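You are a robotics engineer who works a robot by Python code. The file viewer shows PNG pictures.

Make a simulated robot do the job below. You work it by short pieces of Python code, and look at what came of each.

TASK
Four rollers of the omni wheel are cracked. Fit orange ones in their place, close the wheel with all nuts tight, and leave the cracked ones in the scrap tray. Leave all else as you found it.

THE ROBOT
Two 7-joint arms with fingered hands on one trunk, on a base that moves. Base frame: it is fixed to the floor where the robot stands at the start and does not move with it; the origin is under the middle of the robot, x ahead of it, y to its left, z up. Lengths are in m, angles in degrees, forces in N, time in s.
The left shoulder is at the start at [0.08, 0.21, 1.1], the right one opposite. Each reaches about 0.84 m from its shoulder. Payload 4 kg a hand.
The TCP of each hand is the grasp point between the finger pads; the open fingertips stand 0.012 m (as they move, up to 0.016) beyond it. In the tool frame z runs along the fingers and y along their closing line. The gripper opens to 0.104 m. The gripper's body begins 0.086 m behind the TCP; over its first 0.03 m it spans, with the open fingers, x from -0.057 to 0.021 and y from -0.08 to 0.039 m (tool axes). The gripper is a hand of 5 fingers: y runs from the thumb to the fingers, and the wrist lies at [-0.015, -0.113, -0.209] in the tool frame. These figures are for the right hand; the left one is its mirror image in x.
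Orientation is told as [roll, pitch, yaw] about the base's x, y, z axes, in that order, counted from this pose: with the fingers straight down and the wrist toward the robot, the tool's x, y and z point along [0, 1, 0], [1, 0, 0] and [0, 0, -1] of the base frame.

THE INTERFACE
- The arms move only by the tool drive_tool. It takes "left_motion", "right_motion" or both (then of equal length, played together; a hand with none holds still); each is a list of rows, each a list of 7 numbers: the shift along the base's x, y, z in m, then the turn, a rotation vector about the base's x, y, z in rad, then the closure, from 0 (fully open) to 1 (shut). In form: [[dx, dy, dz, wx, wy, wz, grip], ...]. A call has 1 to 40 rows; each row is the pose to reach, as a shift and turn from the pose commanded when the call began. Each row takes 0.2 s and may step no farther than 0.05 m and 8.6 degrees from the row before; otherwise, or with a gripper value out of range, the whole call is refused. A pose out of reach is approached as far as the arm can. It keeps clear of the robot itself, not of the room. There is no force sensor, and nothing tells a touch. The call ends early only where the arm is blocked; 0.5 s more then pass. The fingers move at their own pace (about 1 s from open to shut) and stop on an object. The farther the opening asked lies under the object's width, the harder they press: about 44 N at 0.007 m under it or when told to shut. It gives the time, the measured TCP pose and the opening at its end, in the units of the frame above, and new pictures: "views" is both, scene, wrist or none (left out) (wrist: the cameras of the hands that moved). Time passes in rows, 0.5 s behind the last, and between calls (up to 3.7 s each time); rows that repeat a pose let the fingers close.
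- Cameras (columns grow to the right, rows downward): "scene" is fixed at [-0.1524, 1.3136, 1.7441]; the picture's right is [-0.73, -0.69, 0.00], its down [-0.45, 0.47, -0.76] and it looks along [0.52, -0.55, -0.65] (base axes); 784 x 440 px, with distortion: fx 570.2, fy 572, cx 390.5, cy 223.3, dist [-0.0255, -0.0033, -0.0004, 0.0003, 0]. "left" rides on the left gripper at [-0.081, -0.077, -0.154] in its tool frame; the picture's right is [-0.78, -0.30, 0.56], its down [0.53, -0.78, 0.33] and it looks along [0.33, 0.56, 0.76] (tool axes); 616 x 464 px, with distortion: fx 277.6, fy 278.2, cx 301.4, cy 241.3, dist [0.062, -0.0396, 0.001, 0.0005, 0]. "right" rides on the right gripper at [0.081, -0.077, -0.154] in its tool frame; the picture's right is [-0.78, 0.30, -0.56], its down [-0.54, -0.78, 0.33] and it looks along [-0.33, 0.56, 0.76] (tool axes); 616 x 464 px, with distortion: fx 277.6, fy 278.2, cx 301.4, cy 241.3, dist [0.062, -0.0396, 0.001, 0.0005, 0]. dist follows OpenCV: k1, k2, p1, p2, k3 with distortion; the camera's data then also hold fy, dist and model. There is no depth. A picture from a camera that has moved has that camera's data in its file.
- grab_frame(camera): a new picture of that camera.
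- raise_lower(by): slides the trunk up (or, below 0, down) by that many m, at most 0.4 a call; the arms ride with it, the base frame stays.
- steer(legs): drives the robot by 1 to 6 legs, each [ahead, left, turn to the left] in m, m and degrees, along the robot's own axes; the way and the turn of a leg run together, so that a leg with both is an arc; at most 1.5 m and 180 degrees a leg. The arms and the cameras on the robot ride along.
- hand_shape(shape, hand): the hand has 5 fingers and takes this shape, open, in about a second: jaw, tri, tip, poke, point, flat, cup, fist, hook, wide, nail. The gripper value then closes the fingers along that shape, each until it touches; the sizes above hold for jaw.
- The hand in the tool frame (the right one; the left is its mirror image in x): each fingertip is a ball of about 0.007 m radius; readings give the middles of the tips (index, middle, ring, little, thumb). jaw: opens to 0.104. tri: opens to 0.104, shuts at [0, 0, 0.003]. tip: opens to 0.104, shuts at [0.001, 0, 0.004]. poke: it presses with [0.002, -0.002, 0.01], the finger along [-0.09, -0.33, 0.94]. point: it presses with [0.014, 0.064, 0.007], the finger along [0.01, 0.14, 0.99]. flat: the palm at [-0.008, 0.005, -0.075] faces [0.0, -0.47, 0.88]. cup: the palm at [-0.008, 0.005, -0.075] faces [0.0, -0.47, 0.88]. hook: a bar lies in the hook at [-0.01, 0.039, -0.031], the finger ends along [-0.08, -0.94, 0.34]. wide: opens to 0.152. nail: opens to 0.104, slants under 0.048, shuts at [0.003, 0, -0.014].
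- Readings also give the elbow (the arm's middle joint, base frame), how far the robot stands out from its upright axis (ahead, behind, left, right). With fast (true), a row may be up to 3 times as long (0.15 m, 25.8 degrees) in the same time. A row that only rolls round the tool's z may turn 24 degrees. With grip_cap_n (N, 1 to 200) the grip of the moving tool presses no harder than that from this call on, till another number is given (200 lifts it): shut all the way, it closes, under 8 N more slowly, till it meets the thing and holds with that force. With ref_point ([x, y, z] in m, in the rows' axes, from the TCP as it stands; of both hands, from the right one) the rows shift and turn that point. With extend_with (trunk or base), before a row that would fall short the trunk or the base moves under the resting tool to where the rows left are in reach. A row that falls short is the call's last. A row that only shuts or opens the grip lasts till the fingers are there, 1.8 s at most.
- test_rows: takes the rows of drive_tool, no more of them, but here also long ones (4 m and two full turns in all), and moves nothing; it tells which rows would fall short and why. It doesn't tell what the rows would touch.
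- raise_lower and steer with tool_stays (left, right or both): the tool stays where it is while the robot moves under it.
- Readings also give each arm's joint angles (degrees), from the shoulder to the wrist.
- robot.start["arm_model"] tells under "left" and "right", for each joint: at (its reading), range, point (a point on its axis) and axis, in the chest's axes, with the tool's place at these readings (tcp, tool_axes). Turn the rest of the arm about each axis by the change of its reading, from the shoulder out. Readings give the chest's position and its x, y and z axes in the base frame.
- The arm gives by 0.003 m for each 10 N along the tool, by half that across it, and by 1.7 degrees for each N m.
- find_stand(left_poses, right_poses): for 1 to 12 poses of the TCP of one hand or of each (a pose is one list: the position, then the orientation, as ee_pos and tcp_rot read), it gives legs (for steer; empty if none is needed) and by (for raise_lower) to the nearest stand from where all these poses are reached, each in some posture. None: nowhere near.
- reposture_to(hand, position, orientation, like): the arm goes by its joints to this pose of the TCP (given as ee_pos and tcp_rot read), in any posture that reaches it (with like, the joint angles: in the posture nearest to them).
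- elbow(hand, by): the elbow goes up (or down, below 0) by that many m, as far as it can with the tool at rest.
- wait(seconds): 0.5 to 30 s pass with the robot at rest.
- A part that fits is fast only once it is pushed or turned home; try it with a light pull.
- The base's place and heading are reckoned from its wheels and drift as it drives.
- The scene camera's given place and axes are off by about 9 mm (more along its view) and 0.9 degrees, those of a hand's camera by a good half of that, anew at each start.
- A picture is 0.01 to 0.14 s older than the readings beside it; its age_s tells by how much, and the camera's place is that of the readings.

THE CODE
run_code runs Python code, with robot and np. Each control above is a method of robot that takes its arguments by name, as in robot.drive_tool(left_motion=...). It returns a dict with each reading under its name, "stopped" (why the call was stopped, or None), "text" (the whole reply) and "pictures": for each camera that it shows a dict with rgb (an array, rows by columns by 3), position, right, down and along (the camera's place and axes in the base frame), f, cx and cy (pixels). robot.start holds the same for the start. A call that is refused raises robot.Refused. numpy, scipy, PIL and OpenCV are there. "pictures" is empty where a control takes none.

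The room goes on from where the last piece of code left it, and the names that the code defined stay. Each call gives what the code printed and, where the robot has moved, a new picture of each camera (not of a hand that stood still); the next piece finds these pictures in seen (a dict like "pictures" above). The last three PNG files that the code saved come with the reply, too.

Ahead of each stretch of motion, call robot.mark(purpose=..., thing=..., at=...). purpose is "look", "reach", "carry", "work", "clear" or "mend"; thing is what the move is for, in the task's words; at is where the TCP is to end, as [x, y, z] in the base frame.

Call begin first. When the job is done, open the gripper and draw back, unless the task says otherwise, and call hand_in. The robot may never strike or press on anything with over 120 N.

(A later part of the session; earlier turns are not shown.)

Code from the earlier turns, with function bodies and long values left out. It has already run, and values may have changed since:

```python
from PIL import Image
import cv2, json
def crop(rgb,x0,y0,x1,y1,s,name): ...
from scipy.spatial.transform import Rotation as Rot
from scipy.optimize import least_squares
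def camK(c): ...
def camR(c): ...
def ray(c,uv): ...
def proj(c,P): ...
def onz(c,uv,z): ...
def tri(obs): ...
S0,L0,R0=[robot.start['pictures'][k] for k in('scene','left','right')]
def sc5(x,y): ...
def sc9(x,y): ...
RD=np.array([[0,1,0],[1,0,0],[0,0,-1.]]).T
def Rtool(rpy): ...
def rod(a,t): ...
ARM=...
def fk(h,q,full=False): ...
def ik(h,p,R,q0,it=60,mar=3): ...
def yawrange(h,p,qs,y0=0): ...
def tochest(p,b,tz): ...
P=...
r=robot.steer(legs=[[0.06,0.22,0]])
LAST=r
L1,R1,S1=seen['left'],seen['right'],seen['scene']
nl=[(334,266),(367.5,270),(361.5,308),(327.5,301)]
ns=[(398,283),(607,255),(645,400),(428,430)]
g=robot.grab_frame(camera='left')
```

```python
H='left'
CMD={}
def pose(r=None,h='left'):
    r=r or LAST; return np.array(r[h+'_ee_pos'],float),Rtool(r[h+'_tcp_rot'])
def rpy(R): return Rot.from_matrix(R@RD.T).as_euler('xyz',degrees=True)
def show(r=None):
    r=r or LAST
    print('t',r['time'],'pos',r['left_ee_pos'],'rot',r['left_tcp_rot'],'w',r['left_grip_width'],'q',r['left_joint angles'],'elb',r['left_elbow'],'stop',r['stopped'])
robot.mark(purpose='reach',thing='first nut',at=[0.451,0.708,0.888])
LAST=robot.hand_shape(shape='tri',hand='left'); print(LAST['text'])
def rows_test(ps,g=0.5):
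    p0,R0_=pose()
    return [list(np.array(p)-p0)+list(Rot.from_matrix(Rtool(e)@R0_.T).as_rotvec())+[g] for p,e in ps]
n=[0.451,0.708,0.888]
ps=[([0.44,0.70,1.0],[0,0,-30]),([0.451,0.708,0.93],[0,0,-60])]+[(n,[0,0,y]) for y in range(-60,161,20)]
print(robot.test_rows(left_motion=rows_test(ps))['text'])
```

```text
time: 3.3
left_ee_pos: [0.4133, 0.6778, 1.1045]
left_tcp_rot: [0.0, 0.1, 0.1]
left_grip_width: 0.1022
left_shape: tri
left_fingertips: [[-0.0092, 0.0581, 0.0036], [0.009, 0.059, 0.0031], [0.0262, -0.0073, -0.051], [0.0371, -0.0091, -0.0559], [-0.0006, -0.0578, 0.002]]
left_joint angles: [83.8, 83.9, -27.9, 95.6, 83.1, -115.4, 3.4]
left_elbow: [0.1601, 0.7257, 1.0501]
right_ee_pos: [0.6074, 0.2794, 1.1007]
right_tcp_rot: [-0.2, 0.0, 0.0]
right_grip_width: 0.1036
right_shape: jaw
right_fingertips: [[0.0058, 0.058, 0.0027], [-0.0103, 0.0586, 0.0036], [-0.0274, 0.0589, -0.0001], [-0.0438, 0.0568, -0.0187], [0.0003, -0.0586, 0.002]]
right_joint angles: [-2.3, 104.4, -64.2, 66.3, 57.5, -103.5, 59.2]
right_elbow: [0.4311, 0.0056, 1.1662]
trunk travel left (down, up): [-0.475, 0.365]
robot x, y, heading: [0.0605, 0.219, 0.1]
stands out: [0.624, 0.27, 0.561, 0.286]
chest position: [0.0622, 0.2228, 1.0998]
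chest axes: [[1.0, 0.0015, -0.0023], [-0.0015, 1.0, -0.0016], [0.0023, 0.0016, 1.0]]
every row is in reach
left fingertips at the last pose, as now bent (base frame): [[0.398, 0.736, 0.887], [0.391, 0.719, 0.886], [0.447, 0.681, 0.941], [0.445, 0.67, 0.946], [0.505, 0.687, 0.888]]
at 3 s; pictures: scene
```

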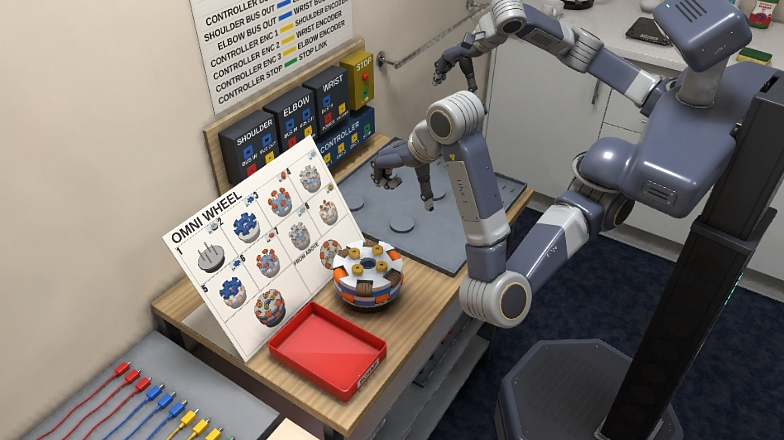

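```python
VIEWS=[]
def keep(r,pic,tag):
    p,R=pose(r); v=dict(pic); v.update(tag=tag,p=p,R=R,w=r['left_grip_width'],tips=np.array(r['left_fingertips']),q=r['left_joint angles'],t=r['time']); VIEWS.append(v); return v
keep(robot.start,L0,'start'); 
r1_=dict(LAST); r1_.update(left_ee_pos=[0.4132,0.6775,1.1046],left_tcp_rot=[-0.1,0.2,0.1]); keep(r1_,L1,'drive')
CMD=dict(p=np.array([0.4133,0.6778,1.1046]),R=Rtool([0,0.1,0.1]),g=0.0)
def mkrows(wps,step=0.035,astep=8.0,ease=True):
    # wps: list of (p, rpy or R, grip or None[, step[, astep]])
    p0,Rb,g0=CMD['p'],CMD['R'],CMD['g']; pp,RR,gg=p0.copy(),Rb.copy(),g0; rows=[]
    for w in wps:
        p=pp if w[0] is None else np.array(w[0],float)
        R=RR if w[1] is None else (np.array(w[1]) if np.shape(w[1])==(3,3) else Rtool(w[1]))
        g=gg if w[2] is None else w[2]
        st=w[3] if len(w)>3 and w[3] else step; ast=w[4] if len(w)>4 else astep
        rv=Rot.from_matrix(R@RR.T).as_rotvec()
        n=max(1,int(np.ceil(np.linalg.norm(p-pp)/st-1e-9)),int(np.ceil(np.degrees(np.linalg.norm(rv))/ast-1e-9)))
        for i in range(1,n+1):
            s=i/n; Ri=Rot.from_rotvec(rv*s).as_matrix()@RR
            rows.append([float(x) for x in list(pp+(p-pp)*s-p0)+list(Rot.from_matrix(Ri@Rb.T).as_rotvec())+[gg+(g-gg)*s]])
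        pp,RR,gg=p,R,g
    return rows,(pp,RR,gg)
def go(wps,tag='',step=0.035,astep=8.0,right=None,**kw):
    global LAST
    rows,(pp,RR,gg)=mkrows(wps,step,astep)
    assert len(rows)<=40,len(rows)
    if right is not None: kw['right_motion']=right(len(rows))
    LAST=robot.drive_tool(left_motion=rows,views='wrist',**kw)
    CMD.update(p=pp,R=RR,g=gg)
    p,R=pose(); show()
    print('   rows',len(rows),'err mm',(p-pp)*1000,'deg',np.degrees(Rot.from_matrix(R@RR.T).as_rotvec()).round(2))
    if LAST['stopped'] or 'short' in LAST['text']: print(LAST['text'])
    return keep(LAST,LAST['pictures']['left'],tag)
def test(wps,step=0.035,astep=8.0):
    rows,_=mkrows(wps,step,astep); print(robot.test_rows(left_motion=rows)['text'])
ps=[([0.44,0.70,1.0],[0,0,-40]),([0.451,0.708,0.93],[0,0,-100])]+[(n,[0,0,y]) for y in range(-100,181,20)]
print(robot.test_rows(left_motion=rows_test(ps))['text'])
print(robot.test_rows(right_motion=[[-0.17,-0.33,0,0,0,0,0]])['text'])
robot.mark(purpose='reach',thing='first nut (right hand makes room over the mat)',at=[0.451,0.708,0.888])
v=go([([0.435,0.695,1.02],[0,0,-30],0.45)],'a1',astep=3.4,right=lambda n:[[-0.17*i/n,-0.33*i/n,0,0,0,0,0] for i in range(1,n+1)])
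print(LAST['left_fingertips'])
```

```text
left hand would fall short: row 17 (row 17: the arm would meet the robot's body; short by 0.0 m and 16.0 degrees; another posture of the arm reaches the last pose; with extend_with the robot looks for a place from which the rows are in reach)
left fingertips at the last pose, as now bent (base frame): [[0.392, 0.717, 0.887], [0.391, 0.699, 0.886], [0.457, 0.681, 0.941], [0.459, 0.67, 0.946], [0.509, 0.708, 0.888]]
every row is in reach
right fingertips at the last pose, as now bent (base frame): [[0.494, -0.046, 1.098], [0.495, -0.063, 1.097], [0.495, -0.08, 1.101], [0.494, -0.095, 1.12], [0.377, -0.052, 1.099]]
t 6.4 pos [0.4344, 0.6933, 1.0226] rot [-0.1, 0.1, -29.9] w 0.0564 q [87.4, 76.3, -42.0, 86.3, 93.8, -105.9, -32.6] elb [0.1388, 0.7216, 1.0151] stop None
   rows 9 err mm [-0.6 -1.7  2.6] deg [-0.04  0.14  0.1 ]
[[-0.0081, 0.0352, 0.0038], [0.0091, 0.0353, 0.004], [0.0245, -0.0065, -0.0551], [0.037, -0.0079, -0.0613], [-0.0004, -0.0372, 0.0027]]
at 6 s; pictures: scene, right, left
```

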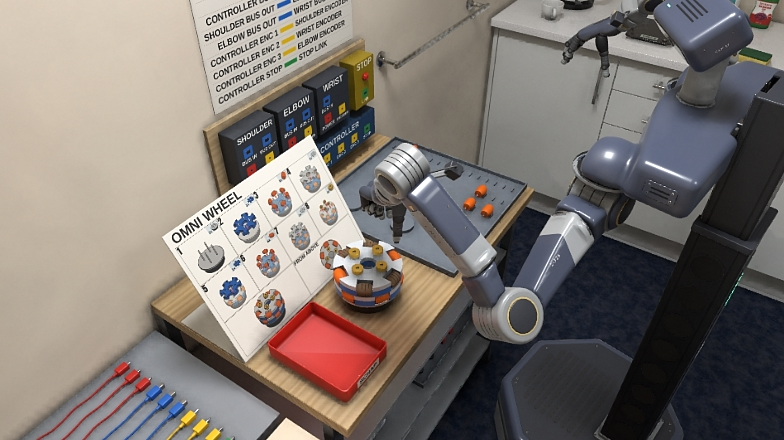

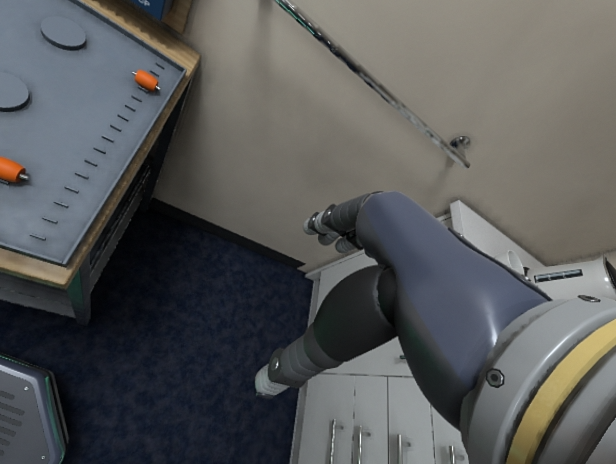

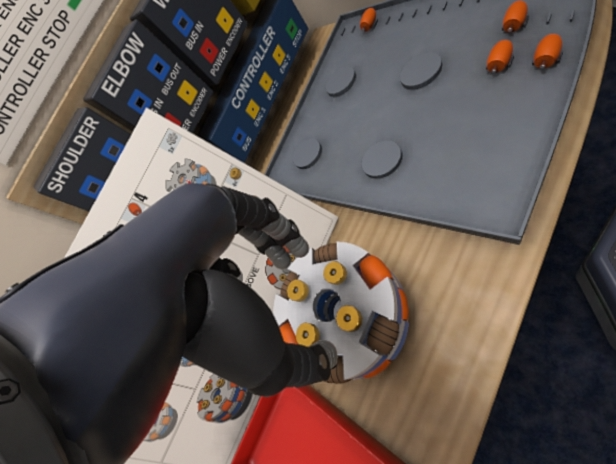

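```python
robot.mark(purpose='reach',thing='first nut',at=[0.451,0.708,0.888])
v=go([([0.445,0.704,0.965],[0,0,-60],0.55)],'a2',astep=7.5)
crop(v['rgb'],220,190,460,430,4.5,'a.png')
v=go([([0.451,0.709,0.925],[0,0,-90],0.58)],'a3',astep=7.5)
crop(v['rgb'],180,170,460,450,4,'b.png')
print(LAST['text'])
```

```text
t 7.6 pos [0.4435, 0.702, 0.9656] rot [0.0, 0.0, -60.1] w 0.0456 q [85.8, 80.3, -58.3, 71.6, 107.2, -105.9, -67.9] elb [0.1454, 0.7229, 1.0383] stop None
   rows 4 err mm [-1.5 -2.   0.6] deg [ 0.   0.  -0.1]
t 9.4 pos [0.4501, 0.7096, 0.9259] rot [-0.3, -0.2, -90.0] w 0.0442 q [77.9, 87.3, -76.7, 56.8, 117.0, -111.2, -102.2] elb [0.1825, 0.7288, 1.0797] stop None
   rows 4 err mm [-0.9  0.6  0.9] deg [-0.2  0.3 -0. ]
time: 9.4
left_ee_pos: [0.4501, 0.7096, 0.9259]
left_tcp_rot: [-0.3, -0.2, -90.0]
left_grip_width: 0.0442
left_shape: tri
left_fingertips: [[-0.0099, 0.0296, 0.004], [0.0087, 0.0292, 0.0041], [0.0249, -0.0075, -0.0567], [0.0362, -0.0078, -0.0619], [0.0003, -0.03, 0.0036]]
left_joint angles: [77.9, 87.3, -76.7, 56.8, 117.0, -111.2, -102.2]
left_elbow: [0.1825, 0.7288, 1.0797]
right_ee_pos: [0.4352, -0.0511, 1.1007]
right_tcp_rot: [-0.1, 0.0, 0.0]
right_grip_width: 0.1036
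right_shape: jaw
right_fingertips: [[0.0058, 0.058, 0.0027], [-0.0103, 0.0586, 0.0036], [-0.0274, 0.0589, -0.0001], [-0.0438, 0.0568, -0.0187], [0.0003, -0.0586, 0.002]]
right_joint angles: [76.6, 100.3, -40.5, 115.3, 96.2, -102.2, 42.9]
right_elbow: [0.1962, -0.2832, 1.1403]
left joints allow a turn about the tool's z of: [30.0, -210.0]
trunk travel left (down, up): [-0.475, 0.365]
robot x, y, heading: [0.0604, 0.219, 0.1]
stands out: [0.453, 0.27, 0.656, 0.569]
chest position: [0.0615, 0.2211, 1.1014]
chest axes: [[1.0, 0.0015, -0.0018], [-0.0015, 1.0, -0.0005], [0.0018, 0.0005, 1.0]]
at 9 s; pictures: scene, left, a.png, b.png
```

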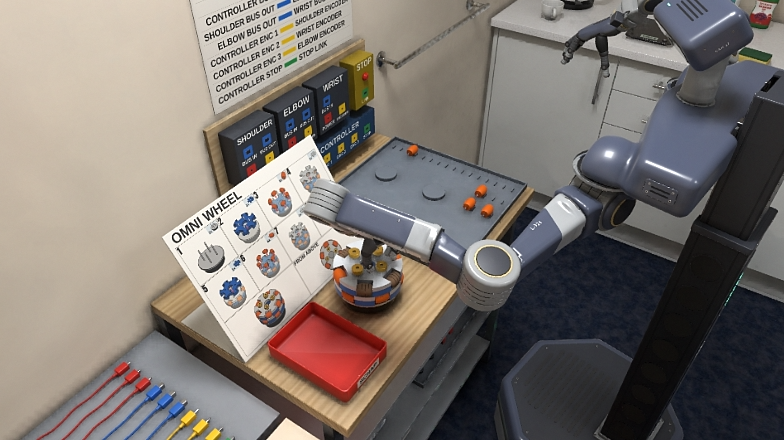

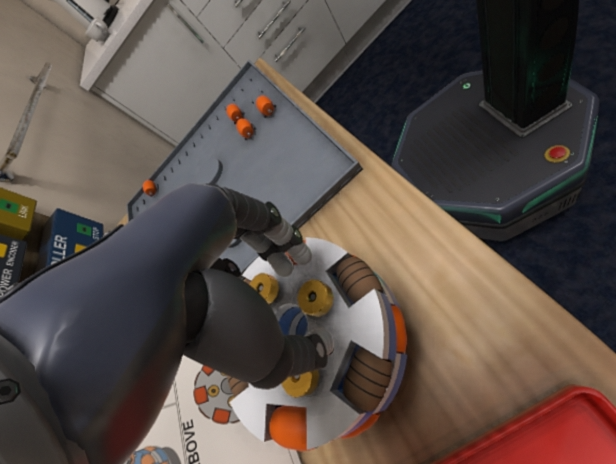

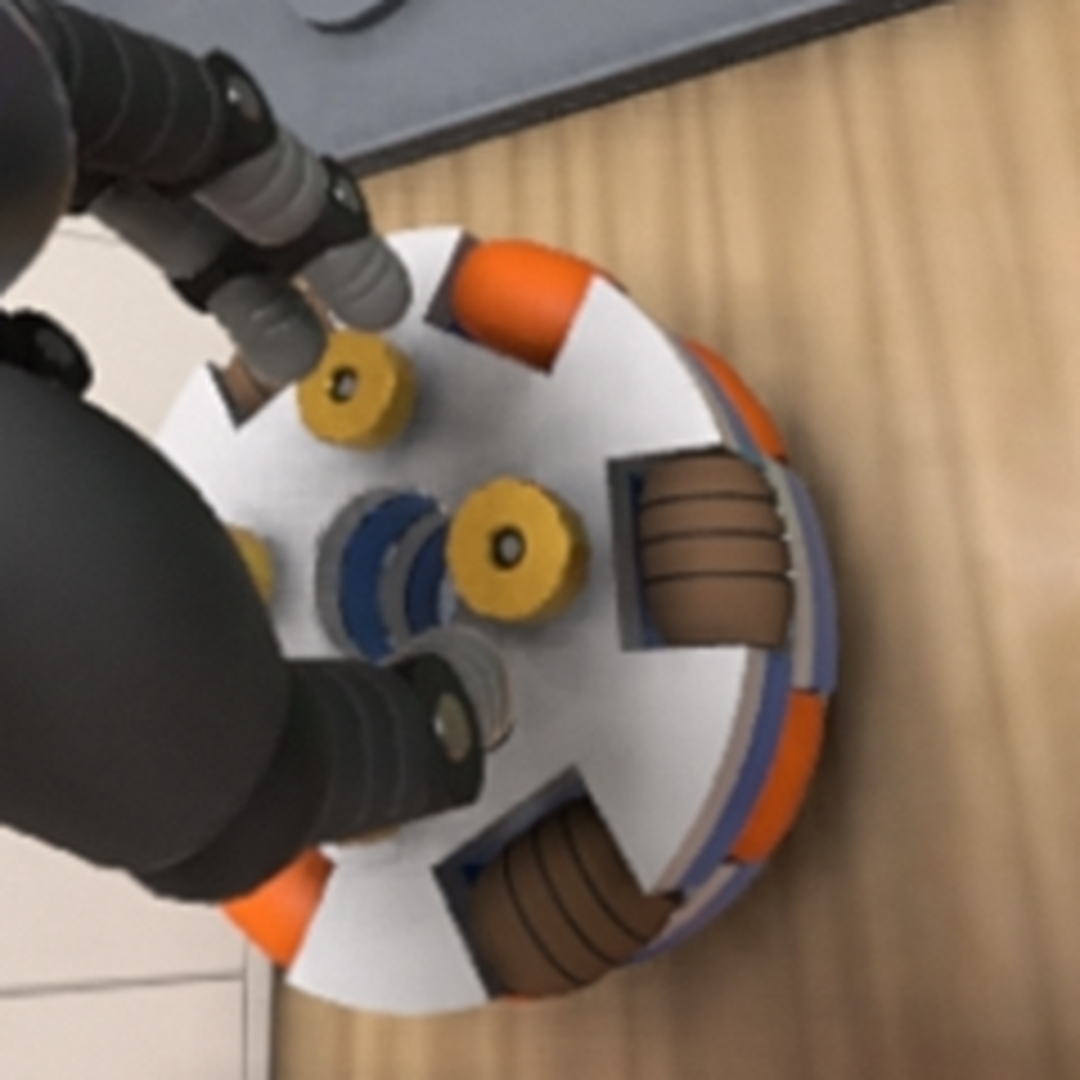

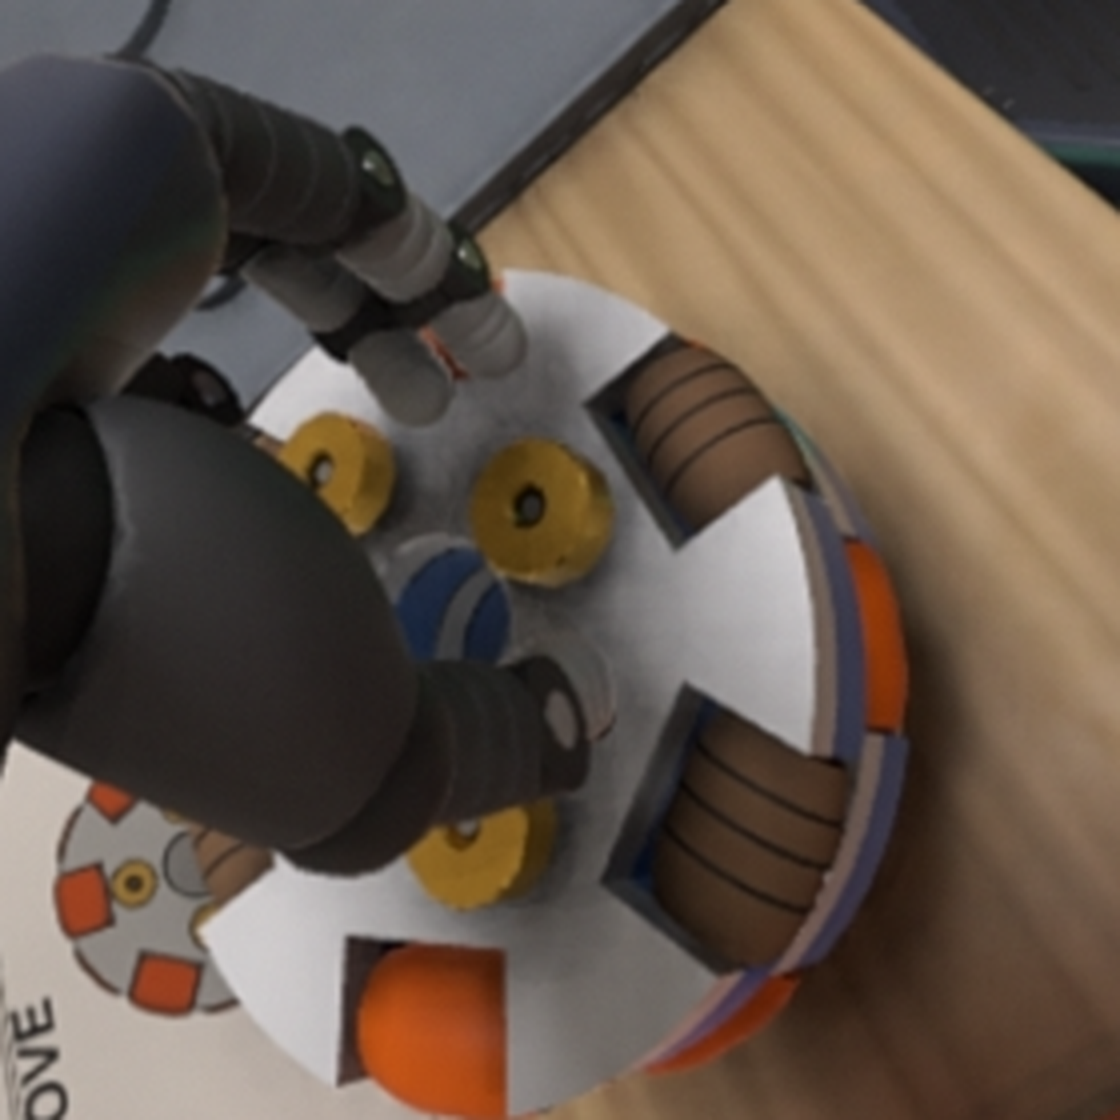

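```python
# nominal mount from readings
Ts=[(v['R'].T@(v['position']-v['p']),v['R'].T@camR(v)) for v in VIEWS]
for t,R in Ts: print(t,np.degrees(Rot.from_matrix(R@Ts[0][1].T).as_rotvec()))
T0=np.mean([t for t,R in Ts],0); RC0=Rot.from_matrix([R for t,R in Ts]).mean().as_matrix()
KL=camK(L0); DL=np.array(L0['dist'])
def pj(Q):
    x=Q[:,0]/Q[:,2];y=Q[:,1]/Q[:,2];r2=x*x+y*y;k=1+DL[0]*r2+DL[1]*r2*r2
    return np.c_[KL[0,0]*(x*k+2*DL[2]*x*y+DL[3]*(r2+2*x*x))+KL[0,2],KL[1,1]*(y*k+DL[2]*(r2+2*y*y)+2*DL[3]*x*y)+KL[1,2]]
HE=np.zeros(6)
def toolpose(v,d=None):
    R=camR(v)@RC0.T; p=v['p']
    if d is not None: R=Rot.from_rotvec(d[3:]).as_matrix()@R; p=p+d[:3]
    return p,R
def cam(v,he=None,d=None):
    he=HE if he is None else he
    p,R=toolpose(v,d); Rc=R@Rot.from_rotvec(he[3:]).as_matrix()@RC0
    c=dict(v); c.update(position=p+R@(T0+he[:3]),right=Rc[:,0],down=Rc[:,1],along=Rc[:,2],Rc=Rc); return c
def pr(c,P): return pj((np.atleast_2d(P)-c['position'])@c['Rc'])
def prt(Pt,he=None):
    he=HE if he is None else he
    return pj((np.atleast_2d(Pt)-T0-he[:3])@(Rot.from_rotvec(he[3:]).as_matrix()@RC0))
def cp(o,s,pts): return {k:(o[0]+x/s-.5,o[1]+y/s-.5) for k,(x,y) in pts.items()}
OBS={}
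OBS[3]=cp((220,190),4.5,{(4,'i',1):(425,319),(4,'o',1):(463,231),(4,'i',-1):(551,374),(4,'o',-1):(594,277),(3,'i',1):(608,460),(3,'o',1):(724,444),(3,'i',-1):(622,650),(3,'o',-1):(748,647),(2,'i',1):(577,766),(2,'o',1):(651,893),(2,'i',-1):(434,866),(2,'o',-1):(491,999),(1,'i',1):(333,866),(1,'o',1):(287,967),(5,'i',-1):(238,426),(5,'o',-1):(208,363),(2,'n',0):(507,548),(3,'n',0):(343,384)})
OBS[4]=cp((180,170),4,{(3,'i',1):(584,405),(3,'o',1):(668,331),(3,'i',-1):(678,549),(3,'o',-1):(780,477),(2,'i',1):(686,683),(2,'o',1):(812,754),(2,'i',-1):(603,880),(2,'o',-1):(730,973),(1,'i',1):(505,951),(1,'i',-1):(345,936),(1,'o',-1):(337,1086),(0,'i',1):(274,866),(0,'o',1):(200,930),(2,'n',0):(529,507),(3,'n',0):(319,470)})
OBS[1]=cp((290,220),7,{(0,'o',1):(204,275),(0,'i',-1):(361,243),(0,'o',-1):(319,173),(5,'i',1):(461,222),(5,'o',1):(498,128),(5,'i',-1):(603,273),(5,'o',-1):(645,172),(4,'i',1):(667,357),(4,'o',1):(787,333),(4,'i',-1):(690,531),(4,'o',-1):(815,524),(3,'i',1):(645,643),(3,'o',1):(727,752),(3,'i',-1):(499,748),(3,'o',-1):(563,860),(2,'i',1):(393,756),(2,'o',1):(350,864),(2,'i',-1):(260,678),(2,'o',-1):(213,782),(1,'i',1):(203,592),(1,'o',1):(122,603),(1,'i',-1):(205,431),(1,'o',-1):(125,442),(0,'n',0):(305,323),(3,'n',0):(540,347),(2,'n',0):(497,616),(1,'n',0):(256,572)})
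# wheel: cx,cy,z,th,ri,ro,hw, rn,thn,zn
def wpt(W,k):
    i,t,s=k
    if t=='n':
        a=W[8]+i*np.pi/2; return np.array([W[0]+W[7]*np.cos(a),W[1]+W[7]*np.sin(a),W[9]])
    a=W[3]+i*np.pi/3; r=W[4] if t=='i' else W[5]
    return np.array([W[0]+r*np.cos(a)-s*W[6]*np.sin(a),W[1]+r*np.sin(a)+s*W[6]*np.cos(a),W[2]])
W=np.array([0.488,0.714,0.875,0.14,0.055,0.075,0.017,0.037,0.14,0.89])
def f(x):
    he=x[:6];W=x[6:16];res=[he[:3]/0.004,he[3:]/0.007]
    for i,o in OBS.items():
        c=cam(VIEWS[i],he); res.append((pr(c,np.array([wpt(W,k) for k in o]))-np.array(list(o.values()))).ravel()/0.5)
    return np.concatenate(res)
s=least_squares(f,np.r_[HE,W]); print(s.x,np.sqrt(np.mean(s.fun[6:]**2))*0.5); HE=s.x[:6];W=s.x[6:]
print(np.sqrt(np.diag(np.linalg.inv(s.jac.T@s.jac))))
print([wpt(W,(i,'n',0)) for i in range(4)])
def overlay(v,pts,box,s,name,circles=(),rgb=None):
    rgb=v['rgb'] if rgb is None else rgb
    im=np.array(Image.fromarray(np.asarray(rgb,np.uint8)).crop(box).resize((int((box[2]-box[0])*s),int((box[3]-box[1])*s)),Image.BICUBIC))
    cols=[(0,255,0),(255,0,255),(0,255,255),(255,0,0),(255,255,0)]
    for j,P in enumerate(pts):
        for u in P:
            if np.all(np.abs(u)<2000): cv2.circle(im,(int(((u[0]+.5-box[0])*s-.5)*16),int(((u[1]+.5-box[1])*s-.5)*16)),20,cols[j%5],-1,cv2.LINE_AA,4)
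    Image.fromarray(im).save(name)
def ball(c,r,he=None,n=24):
    he=HE if he is None else he
    d=c-T0-he[:3];d/=np.linalg.norm(d);a=np.cross(d,[0,0,1]);a/=np.linalg.norm(a);b=np.cross(d,a)
    return prt(np.array([c+r*(np.cos(t)*a+np.sin(t)*b) for t in np.linspace(0,2*np.pi,n,endpoint=False)]),he)
for i,nm in((4,'a.png'),(3,'b.png')):
    v=VIEWS[i]
    overlay(v,[np.vstack([ball(v['tips'][j],0.007) for j in(0,1,4)]),np.vstack([ball(v['tips'][j],0.007,np.zeros(6)) for j in(0,1,4)])],(240,215,360,375),7,nm)
```

```text
[-0.0811 -0.0767 -0.1528] [0. 0. 0.]
[-0.0808 -0.0769 -0.1552] [-0.0365  0.1659 -0.0526]
[-0.0817 -0.0783 -0.1538] [0.0293 0.1521 0.068 ]
[-0.0802 -0.0778 -0.1539] [0.054  0.1256 0.0888]
[-0.0821 -0.0771 -0.1541] [ 0.1328  0.2145 -0.0541]
[ 0.0041  0.0104 -0.0045 -0.0015 -0.0242 -0.0414  0.4886  0.7104  0.9009  0.226   0.0506  0.0726  0.016   0.0369  0.2057  0.9156] 3.595929408260784
[0.0009 0.0011 0.004  0.0024 0.0025 0.0063 0.0004 0.0004 0.0041 0.0065 0.0003 0.0004 0.0001 0.0003 0.0085 0.0041]
[array([0.5248, 0.718 , 0.9156]), array([0.4811, 0.7466, 0.9156]), array([0.4525, 0.7029, 0.9156]), array([0.4962, 0.6743, 0.9156])]
at 9 s; pictures: a.png, b.png
```

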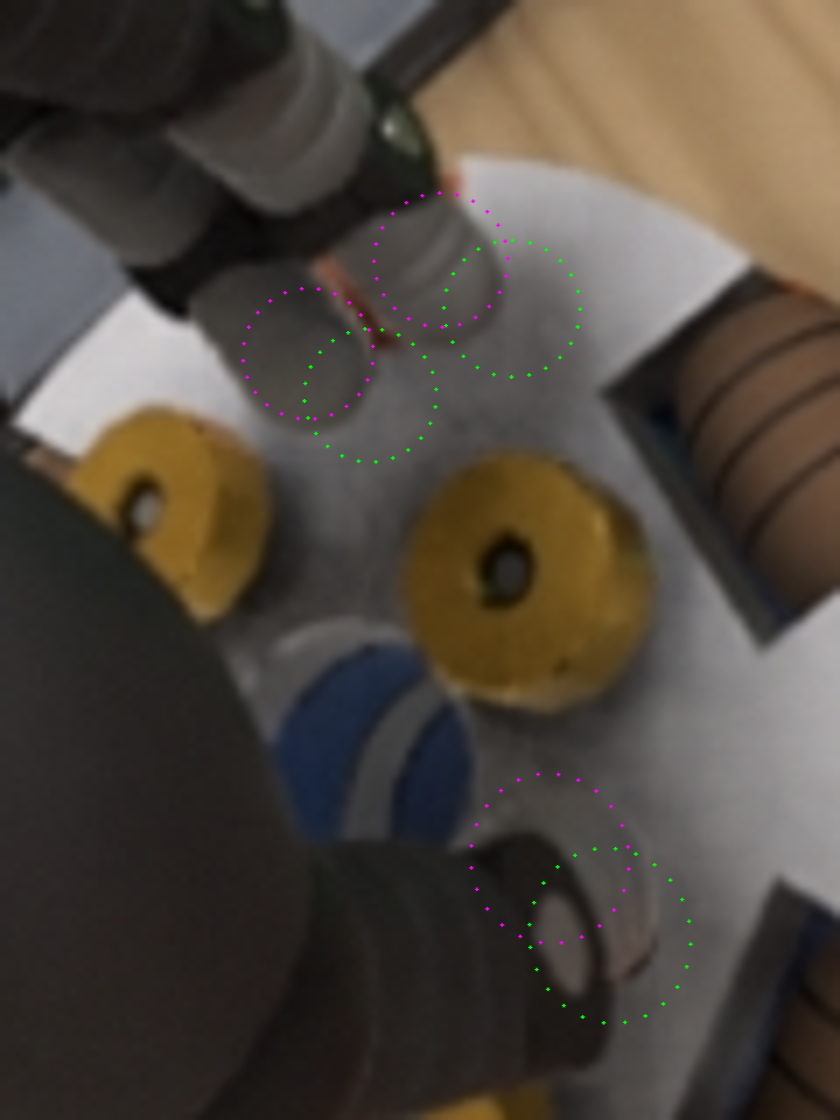

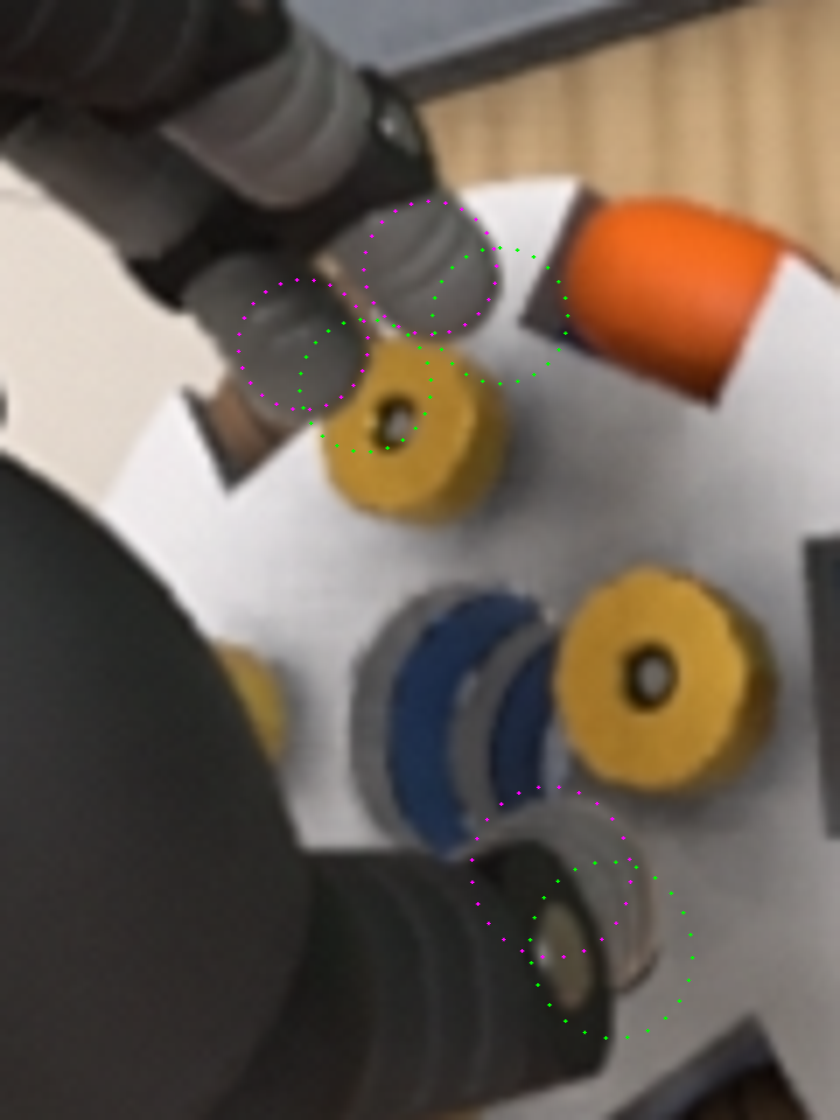

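```python
for i,o in OBS.items():
    c=cam(VIEWS[i],np.zeros(6))
    print(i,VIEWS[i]['tag'])
    for k,uv in o.items(): print('  ',k,(pr(cam(VIEWS[i]),wpt(W,k))[0]-uv).round(1),onz(VIEWS[i],uv,0.89 if k[1]=='n' else 0.875)[:2])
```

```text
3 a2
   (4, 'i', 1) [-1.8  2.8] [0.4963 0.6518]
   (4, 'o', 1) [-1.4  2.1] [0.4884 0.6299]
   (4, 'i', -1) [-2.9  1. ] [0.4614 0.6658]
   (4, 'o', -1) [-3.2  0.5] [0.4528 0.6437]
   (3, 'i', 1) [-1.6  1.7] [0.4466 0.6844]
   (3, 'o', 1) [-2.3  1.3] [0.4221 0.6805]
   (3, 'i', -1) [-0.7 -1.1] [0.4411 0.7216]
   (3, 'o', -1) [-1.6 -2.6] [0.4163 0.7182]
   (2, 'i', 1) [-1.5  0.8] [0.449  0.7437]
   (2, 'o', 1) [-1.9  0.5] [0.433  0.7624]
   (2, 'i', -1) [0.8 1.5] [0.4788 0.7668]
   (2, 'o', -1) [1.7 0.6] [0.4636 0.7863]
   (1, 'i', 1) [-0.1  1.4] [0.5033 0.7713]
   (1, 'o', 1) [-0.6  4.9] [0.5118 0.7917]
   (5, 'i', -1) [ 20.4 -16.4] [0.5499 0.6783]
   (5, 'o', -1) [ 18.5 -17.3] [0.5641 0.6614]
   (2, 'n', 0) [-0.   1.3] [0.4603 0.7054]
   (3, 'n', 0) [-0.9  1.2] [0.5069 0.6714]
4 a3
   (3, 'i', 1) [-0.6  1.5] [0.4465 0.6782]
   (3, 'o', 1) [-0.1  1.6] [0.4224 0.6737]
   (3, 'i', -1) [-1.9 -0.8] [0.4397 0.7159]
   (3, 'o', -1) [-3.  -2.4] [0.4151 0.7131]
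   (2, 'i', 1) [-0.8  0.7] [0.4487 0.7388]
   (2, 'o', 1) [-1.7  0.4] [0.4321 0.758 ]
   (2, 'i', -1) [ 1.  -0.9] [0.4783 0.7626]
   (2, 'o', -1) [-0.9 -2.2] [0.4609 0.7825]
   (1, 'i', 1) [-0.3  0.8] [0.5027 0.7666]
   (1, 'i', -1) [1.6 2.5] [0.5392 0.7527]
   (1, 'o', -1) [2.2 3.2] [0.5482 0.776 ]
   (0, 'i', 1) [-0.4  1.3] [0.5547 0.7341]
   (0, 'o', 1) [-1.3  1.4] [0.5789 0.7389]
   (2, 'n', 0) [0.5 0.3] [0.46   0.6992]
   (3, 'n', 0) [-0.8  0.6] [0.5079 0.6643]
1 drive
   (0, 'o', 1) [-1.1 -0. ] [0.5655 0.7471]
   (0, 'i', -1) [-1.1  1.2] [0.5502 0.7081]
   (0, 'o', -1) [-2.4  1.3] [0.5721 0.7102]
   (5, 'i', 1) [-1.1  0.9] [0.5413 0.6851]
   (5, 'o', 1) [-0.6  0.8] [0.5566 0.6679]
   (5, 'i', -1) [-1.6 -0. ] [0.5134 0.6629]
   (5, 'o', -1) [-1.7  0.1] [0.5285 0.6449]
   (4, 'i', 1) [-0.6  0.1] [0.4904 0.6597]
   (4, 'o', 1) [-0.9  0.5] [0.4827 0.637 ]
   (4, 'i', -1) [-0.3 -1.1] [0.4571 0.6723]
   (4, 'o', -1) [-0.5 -2.5] [0.4474 0.6507]
   (3, 'i', 1) [-0.4 -0.4] [0.442  0.6903]
   (3, 'o', 1) [-1.1 -1.2] [0.4178 0.6856]
   (3, 'i', -1) [ 1.2 -0.6] [0.4368 0.7265]
   (3, 'o', -1) [ 2.1 -1.4] [0.4131 0.7237]
   (2, 'i', 1) [ 0.2 -0.3] [0.4448 0.7482]
   (2, 'o', 1) [-0.  -0.1] [0.4298 0.7659]
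   (2, 'i', -1) [0.2 0.7] [0.4724 0.7703]
   (2, 'o', -1) [0.8 0.6] [0.4574 0.7894]
   (1, 'i', 1) [ 0.7 -0.1] [0.4959 0.7762]
   (1, 'o', 1) [-0.4  0.1] [0.5034 0.7966]
   (1, 'i', -1) [-0.5  1.6] [0.5299 0.7615]
   (1, 'o', -1) [-1.3  2.4] [0.5384 0.782 ]
   (0, 'n', 0) [-0.4  0.1] [0.5323 0.7232]
   (3, 'n', 0) [ 0.4 -0.2] [0.4995 0.6787]
   (2, 'n', 0) [0.3 0.6] [0.4553 0.7108]
   (1, 'n', 0) [-0.5  0.5] [0.4877 0.7558]
at 9 s; pictures: none, as the robot has not moved
```

```python
o=OBS[3]; o[(5,'i',1)]=o.pop((5,'i',-1)); o[(5,'o',1)]=o.pop((5,'o',-1))
s=least_squares(f,np.r_[np.zeros(6),W]); print(s.x,np.sqrt(np.mean(s.fun[6:]**2))*0.5); HE=s.x[:6];W=s.x[6:]
print(np.sqrt(np.diag(np.linalg.inv(s.jac.T@s.jac))))
print([wpt(W,(i,'n',0)) for i in range(4)])
sift=cv2.SIFT_create(contrastThreshold=0.015)
HM=np.full((464,616),255,np.uint8)
cv2.fillPoly(HM,[np.array([(0,285),(150,200),(185,172),(240,180),(320,235),(320,275),(270,300),(335,325),(365,420),(330,425),(200,380),(150,464),(0,464)])],0)
def feats(v):
    if 'kp' not in v:
        g=cv2.cvtColor(np.asarray(v['rgb'],np.uint8),cv2.COLOR_RGB2GRAY)
        g2=cv2.resize(g,None,fx=2,fy=2,interpolation=cv2.INTER_CUBIC)
        k,d=sift.detectAndCompute(g2,cv2.resize(HM,None,fx=2,fy=2,interpolation=cv2.INTER_NEAREST))
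        v['kp']=(np.array([a.pt for a in k])-0.25+.5)/2-.5; v['de']=d
    return v['kp'],v['de']
def match(i,j,tol=3):
    ka,da=feats(VIEWS[i]);kb,db=feats(VIEWS[j]);ca,cb=cam(VIEWS[i]),cam(VIEWS[j]);out=[]
    for m,n_ in cv2.BFMatcher().knnMatch(da,db,k=2):
        if m.distance<0.75*n_.distance:
            a,b=ka[m.queryIdx],kb[m.trainIdx];P,_=tri([(ca,a),(cb,b)])
            if 0<(P-ca['position'])@ca['along']<2.5 and P[2]>-0.1 and np.linalg.norm(pr(ca,P)-a)<tol and np.linalg.norm(pr(cb,P)-b)<tol: out.append((m.queryIdx,m.trainIdx,P))
    return out
for i,j in[(0,1),(1,2),(1,3),(2,3),(2,4),(3,4),(1,4)]: print(i,j,len(match(i,j)))
for i,nm in((4,'a.png'),(3,'b.png')):
    v=VIEWS[i]
    overlay(v,[np.vstack([ball(v['tips'][j],0.007) for j in(0,1,4)]),np.vstack([ball(v['tips'][j],0.007,np.zeros(6)) for j in(0,1,4)])],(240,215,360,375),7,nm)
```

```text
[ 0.0077  0.0054  0.0008  0.001  -0.0195  0.0128  0.4897  0.7078  0.8934  0.1474  0.0514  0.0735  0.0172  0.0364  0.1435  0.9089] 0.5749542745972276
[0.0009 0.0011 0.004  0.0024 0.0024 0.0062 0.0004 0.0004 0.0041 0.0065 0.0003 0.0004 0.0001 0.0003 0.0086 0.0041]
[array([0.5258, 0.713 , 0.9089]), array([0.4845, 0.7439, 0.9089]), array([0.4537, 0.7026, 0.9089]), array([0.495 , 0.6718, 0.9089])]
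0 1 109
1 2 235
1 3 31
2 3 159
2 4 15
3 4 79
1 4 6
at 9 s; pictures: a.png, b.png
```

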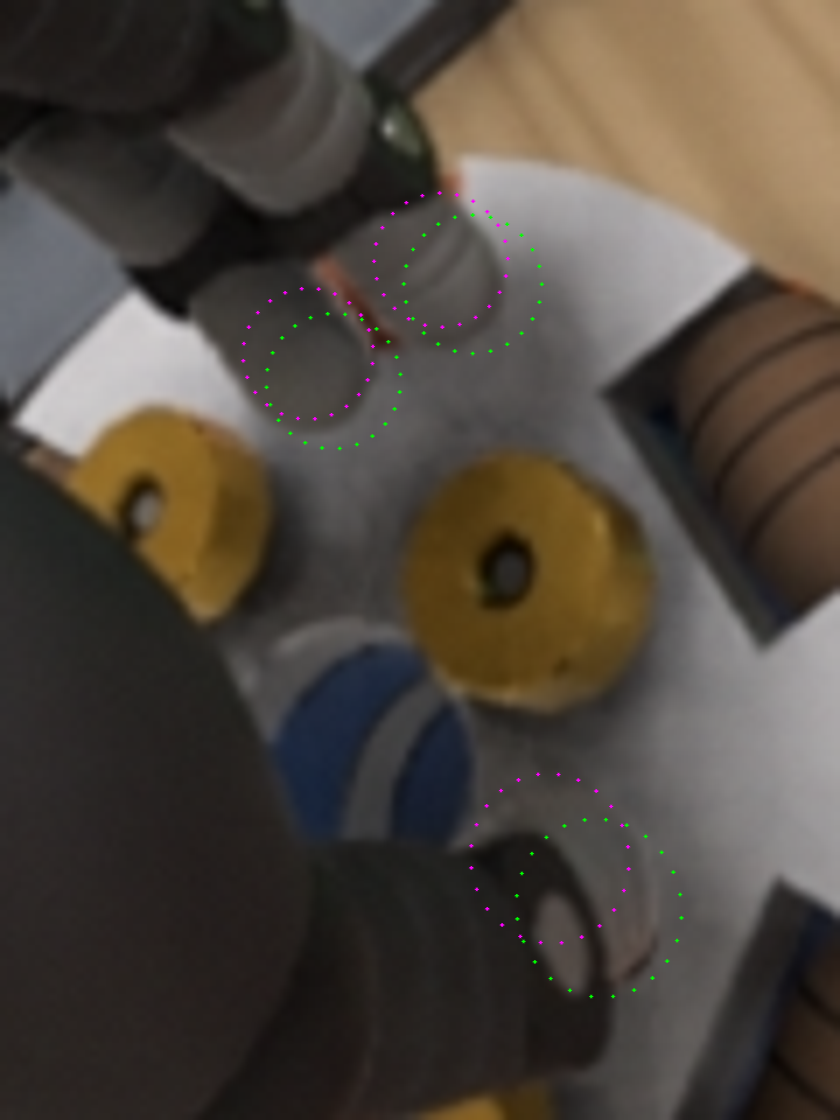

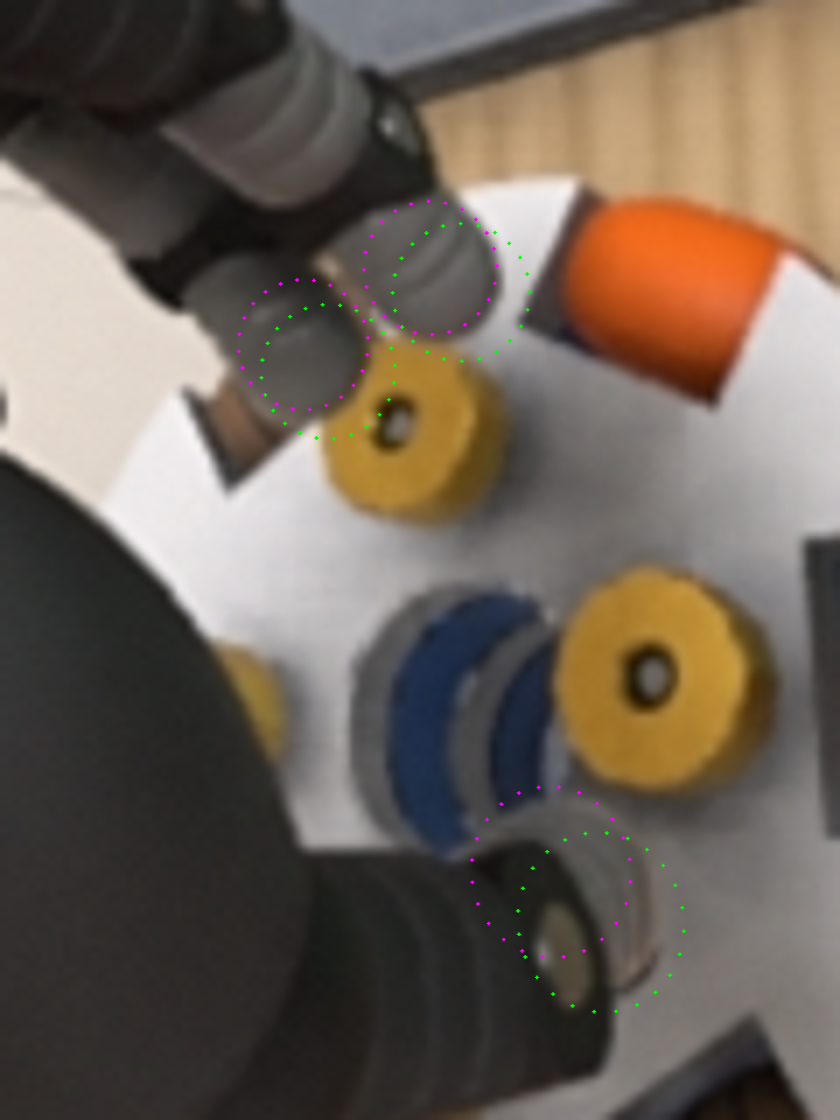

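```python
from scipy.sparse import lil_matrix
T0=np.array([-0.0812,-0.0773,-0.154])
def toolpose(v,d=None):
    R=Rot.from_matrix([camR(v)@RC0.T,v['R']]).mean().as_matrix() if 'Rm' not in v else v['Rm']
    v['Rm']=R
    p=0.5*(v['p']+v['position']-R@T0)
    d=v.get('d') if d is None else d
    if d is not None: R=Rot.from_rotvec(d[3:]).as_matrix()@R; p=p+d[:3]
    return p,R
TIPOBS=[(4,0,(436,280)),(4,1,(308,365)),(4,4,(575,885)),(3,0,(432,273)),(3,1,(303,358)),(3,4,(575,888))]
TIPOBS=[(VIEWS[i]['tips'][j],np.array([240+u[0]/7-.5,215+u[1]/7-.5])) for i,j,u in TIPOBS]
MC={}
def tracks(pairs,maxn=120):
    par={}
    def fd(a):
        while par.setdefault(a,a)!=a: a=par[a]
        return a
    for i,j in pairs:
        if (i,j) not in MC: MC[i,j]=match(i,j)
        m=MC[i,j]; m=[m[k] for k in np.random.RandomState(0).permutation(len(m))[:maxn]]
        for a,b,P in m: par[fd((i,a))]=fd((j,b))
    G={}
    for a in list(par): G.setdefault(fd(a),[]).append(a)
    return [g for g in G.values() if len({a[0] for a in g})==len(g)]
def BA(pairs,loose=(0,),sp=0.0005,sr=0.0012,maxn=120,verbose=True):
    global HE,W
    tr=tracks(pairs,maxn); ids=sorted({a[0] for g in tr for a in g}|set(OBS)); ix={i:k for k,i in enumerate(ids)}
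    cs={i:cam(VIEWS[i]) for i in ids}
    P0=np.array([tri([(cs[i],VIEWS[i]['kp'][k]) for i,k in g])[0] for g in tr])
    ob={i:([t for t,g in enumerate(tr) for a in g if a[0]==i],np.array([VIEWS[i]['kp'][a[1]] for g in tr for a in g if a[0]==i]).reshape(-1,2)) for i in ids}
    nv=len(ids);o1=16+6*nv
    def res(x,wts=None):
        he=x[:6];W_=x[6:16];D=x[16:o1].reshape(-1,6);P=x[o1:].reshape(-1,3)
        r=[he[:3]/0.004,he[3:]/0.008]+[(prt(t,he)[0]-u)/1.8 for t,u in TIPOBS]
        for i in ids:
            d=D[ix[i]];k=6 if i in loose else 1;r+=[d[:3]/sp/k,d[3:]/sr/(2 if i in loose else 1)];c=cam(VIEWS[i],he,d)
            if i in OBS: r.append((pr(c,np.array([wpt(W_,k) for k in OBS[i]]))-np.array(list(OBS[i].values()))).ravel()/0.4)
            if len(ob[i][0]): r.append((pr(c,P[ob[i][0]])-ob[i][1]).ravel()/0.3)
        return np.concatenate(r)
    x=np.r_[HE,W,np.concatenate([VIEWS[i].get('d',np.zeros(6)) for i in ids]),P0.ravel()]
    # Gauss-Newton with sparse finite differences
    rowsP=[];rob=[];n0=6+2*len(TIPOBS)
    for i in ids:
        n0+=6+(2*len(OBS[i]) if i in OBS else 0)
        for t in ob[i][0]: rowsP+=[(n0,t),(n0+1,t)];n0+=2
    rowsP=np.array(rowsP)
    import scipy.sparse as sp_, scipy.sparse.linalg as sl
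    for it in range(12):
        r0=res(x);J1=np.array([(res(x+1e-6*np.eye(1,len(x),k)[0])-r0)/1e-6 for k in range(o1)]).T
        I,Jc,V=[],[],[]
        for a in range(3):
            xx=x.copy();xx[o1+a::3]+=1e-6;dr=(res(xx)-r0)/1e-6;I+=list(rowsP[:,0]);Jc+=list(rowsP[:,1]*3+a);V+=list(dr[rowsP[:,0]])
        J=sp_.hstack([sp_.csr_matrix(J1),sp_.csr_matrix((V,(I,Jc)),shape=(len(r0),len(x)-o1))]).tocsr()
        w=np.ones(len(r0));w[rowsP[:,0]]=1/(1+(r0[rowsP[:,0]]/(4 if it<3 else 1.5))**2)
        A=(J.T@sp_.diags(w)@J+1e-1*sp_.eye(len(x))).tocsc();lu=sl.splu(A);dx=-lu.solve(J.T@(w*r0));x=x+dx
    sd=np.sqrt([lu.solve(np.eye(1,len(x),k)[0])[k] for k in range(16)])
    HE=x[:6];W=x[6:16]
    for i in ids: VIEWS[i]['d']=x[16+6*ix[i]:22+6*ix[i]]
    if verbose:
        print('tracks',len(tr),'median px',np.median(abs(r0[rowsP[:,0]]))*0.3);print('HE',HE,'sd',sd[:6]);print('W',W,'sd',sd[6:])
        for i in ids: print(i,VIEWS[i]['tag'],(VIEWS[i]['d'][:3]*1000).round(1),np.degrees(VIEWS[i]['d'][3:]).round(2),'read-mean',((VIEWS[i]['p']-toolpose(VIEWS[i],np.zeros(6))[0])*1000).round(1))
        print('tips',[(prt(t)[0]-u).round(1) for t,u in TIPOBS])
    return tr,x[o1:].reshape(-1,3)
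PAIRS=[(0,1),(1,2),(1,3),(2,3),(2,4),(3,4),(1,4),(0,2)]
tr,PP=BA(PAIRS)
print([wpt(W,(i,'n',0)) for i in range(4)])
```

```text
tracks 475 median px 0.05299682695715547
HE [ 0.0033  0.0038  0.0031  0.0017 -0.0047  0.0064] sd [0.0008 0.0007 0.0012 0.0013 0.0012 0.0061]
W [0.4875 0.7103 0.8936 0.151  0.0513 0.0734 0.0172 0.0365 0.1471 0.9088] sd [0.0006 0.0005 0.0012 0.0062 0.0002 0.0003 0.0001 0.0002 0.0077 0.0012]
0 start [ 0.3 -2.5  0.5] [ 0.07  0.05 -0.06] read-mean [-0.3  0.   0.7]
1 drive [0.2 0.4 0.3] [-0.01 -0.01 -0.04] read-mean [-0.2 -0.2 -0.6]
2 a1 [ 0.2 -0.4 -0.4] [ 0.09 -0.01  0.03] read-mean [ 0.5 -0.   0.1]
3 a2 [-0.2  0.3 -0.1] [-0.07 -0.01  0.13] read-mean [-0.3 -0.5  0.1]
4 a3 [-0.2 -0.2  0.1] [ 0.02  0.08 -0.11] read-mean [ 0.4  0.  -0.1]
tips [array([ 1.7, -1.3]), array([0.4, 0.4]), array([-1.4,  0.7]), array([0.6, 0.9]), array([0.4, 0.1]), array([-1.2,  2.3])]
[array([0.5236, 0.7156, 0.9088]), array([0.4821, 0.7464, 0.9088]), array([0.4514, 0.7049, 0.9088]), array([0.4928, 0.6742, 0.9088])]
at 9 s; pictures: none, as the robot has not moved
```

```python
def circ(c,r,n=36,R=np.eye(3)): 
    t=np.linspace(0,2*np.pi,n,endpoint=False); return np.array(c)+np.c_[r*np.cos(t),r*np.sin(t),0*t]@R.T
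def plate(W,z=None,n=6):
    P=[];z=W[2] if z is None else z;Ro=np.hypot(W[5],W[6]);da=np.arctan2(W[6],W[5])
    for i in range(6):
        c=[wpt(W,(i,t,s)) for t,s in(('o',-1),('i',-1),('i',1),('o',1))]
        for a,b in zip(c,c[1:]): P+=[a+(b-a)*k/n for k in range(n)]
        P+=[np.array([W[0]+Ro*np.cos(t),W[1]+Ro*np.sin(t),0]) for t in np.linspace(W[3]+i*np.pi/3+da,W[3]+(i+1)*np.pi/3-da,n+2)]
    P=np.array(P);P[:,2]=z;return P
for i,nm,box in((4,'a.png',(230,230,420,420)),(3,'b.png',(240,230,420,410))):
    v=VIEWS[i];c=cam(v);N=[wpt(W,(k,'n',0)) for k in range(4)]
    overlay(v,[pr(c,np.vstack([circ(n_,0.012,24) for n_ in N])),pr(c,np.vstack([circ(n_-[0,0,0.011],0.012,24) for n_ in N[2:3]])),pr(c,np.vstack([plate(W),circ(W[:3],0.017)]))],box,6,nm)
c0,c1,c2,c3,c4=[cam(v) for v in VIEWS[:5]]
print('r1',tri([(c0,(407,77)),(c2,(368,18)),(c4,(149,187))]))
print('r2',tri([(c0,(485,169)),(c2,(515,17)),(c4,(234,111))]))
print('r3',tri([(c0,(446,201)),(c2,(499,56)),(c4,(245,128))]))
print('r4',tri([(c0,(474,222)),(c2,(547,52)),(c4,(265,105))]))
print('p3',tri([(c0,(336,226)),(c1,(467,175)),(c2,(381,157))]))
print('matcorner',tri([(c0,(360,341)),(c1,(537,313)),(c2,(519,238)),(c4,(359,165))]))
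sel=(PP[:,2]>0.7)&(PP[:,2]<0.83)&(PP[:,0]<0.7); print(np.sort(PP[sel,2]))
```

```text
r1 (array([0.786 , 0.2203, 0.8166]), [0.0006, 0.0005, 0.0003])
r2 (array([0.5159, 0.2438, 0.816 ]), [0.0014, 0.0022, 0.0017])
r3 (array([0.5062, 0.3104, 0.8145]), [0.0002, 0.0005, 0.0007])
r4 (array([0.4541, 0.3011, 0.8136]), [0.0007, 0.0015, 0.0012])
p3 (array([0.5879, 0.4865, 0.8099]), [0.0002, 0.0008, 0.0006])
matcorner (array([0.3784, 0.5369, 0.805 ]), [0.0008, 0.0003, 0.0009, 0.0013])
[0.7052 0.7501 0.7535 0.7705 0.7803 0.7808 0.7826 0.7885 0.7893 0.79   0.7903 0.7904 0.7906 0.7911 0.7911 0.7915 0.7917 0.7931 0.794  0.794  0.7943 0.7948
 0.796  0.7967 0.7973 0.7976 0.7977 0.7979 0.7979 0.7979 0.799  0.8012 0.8012 0.8019 0.8026 0.8043 0.8077 0.8085 0.8117 0.8125 0.8142 0.8191 0.8231]
at 9 s; pictures: a.png, b.png
```

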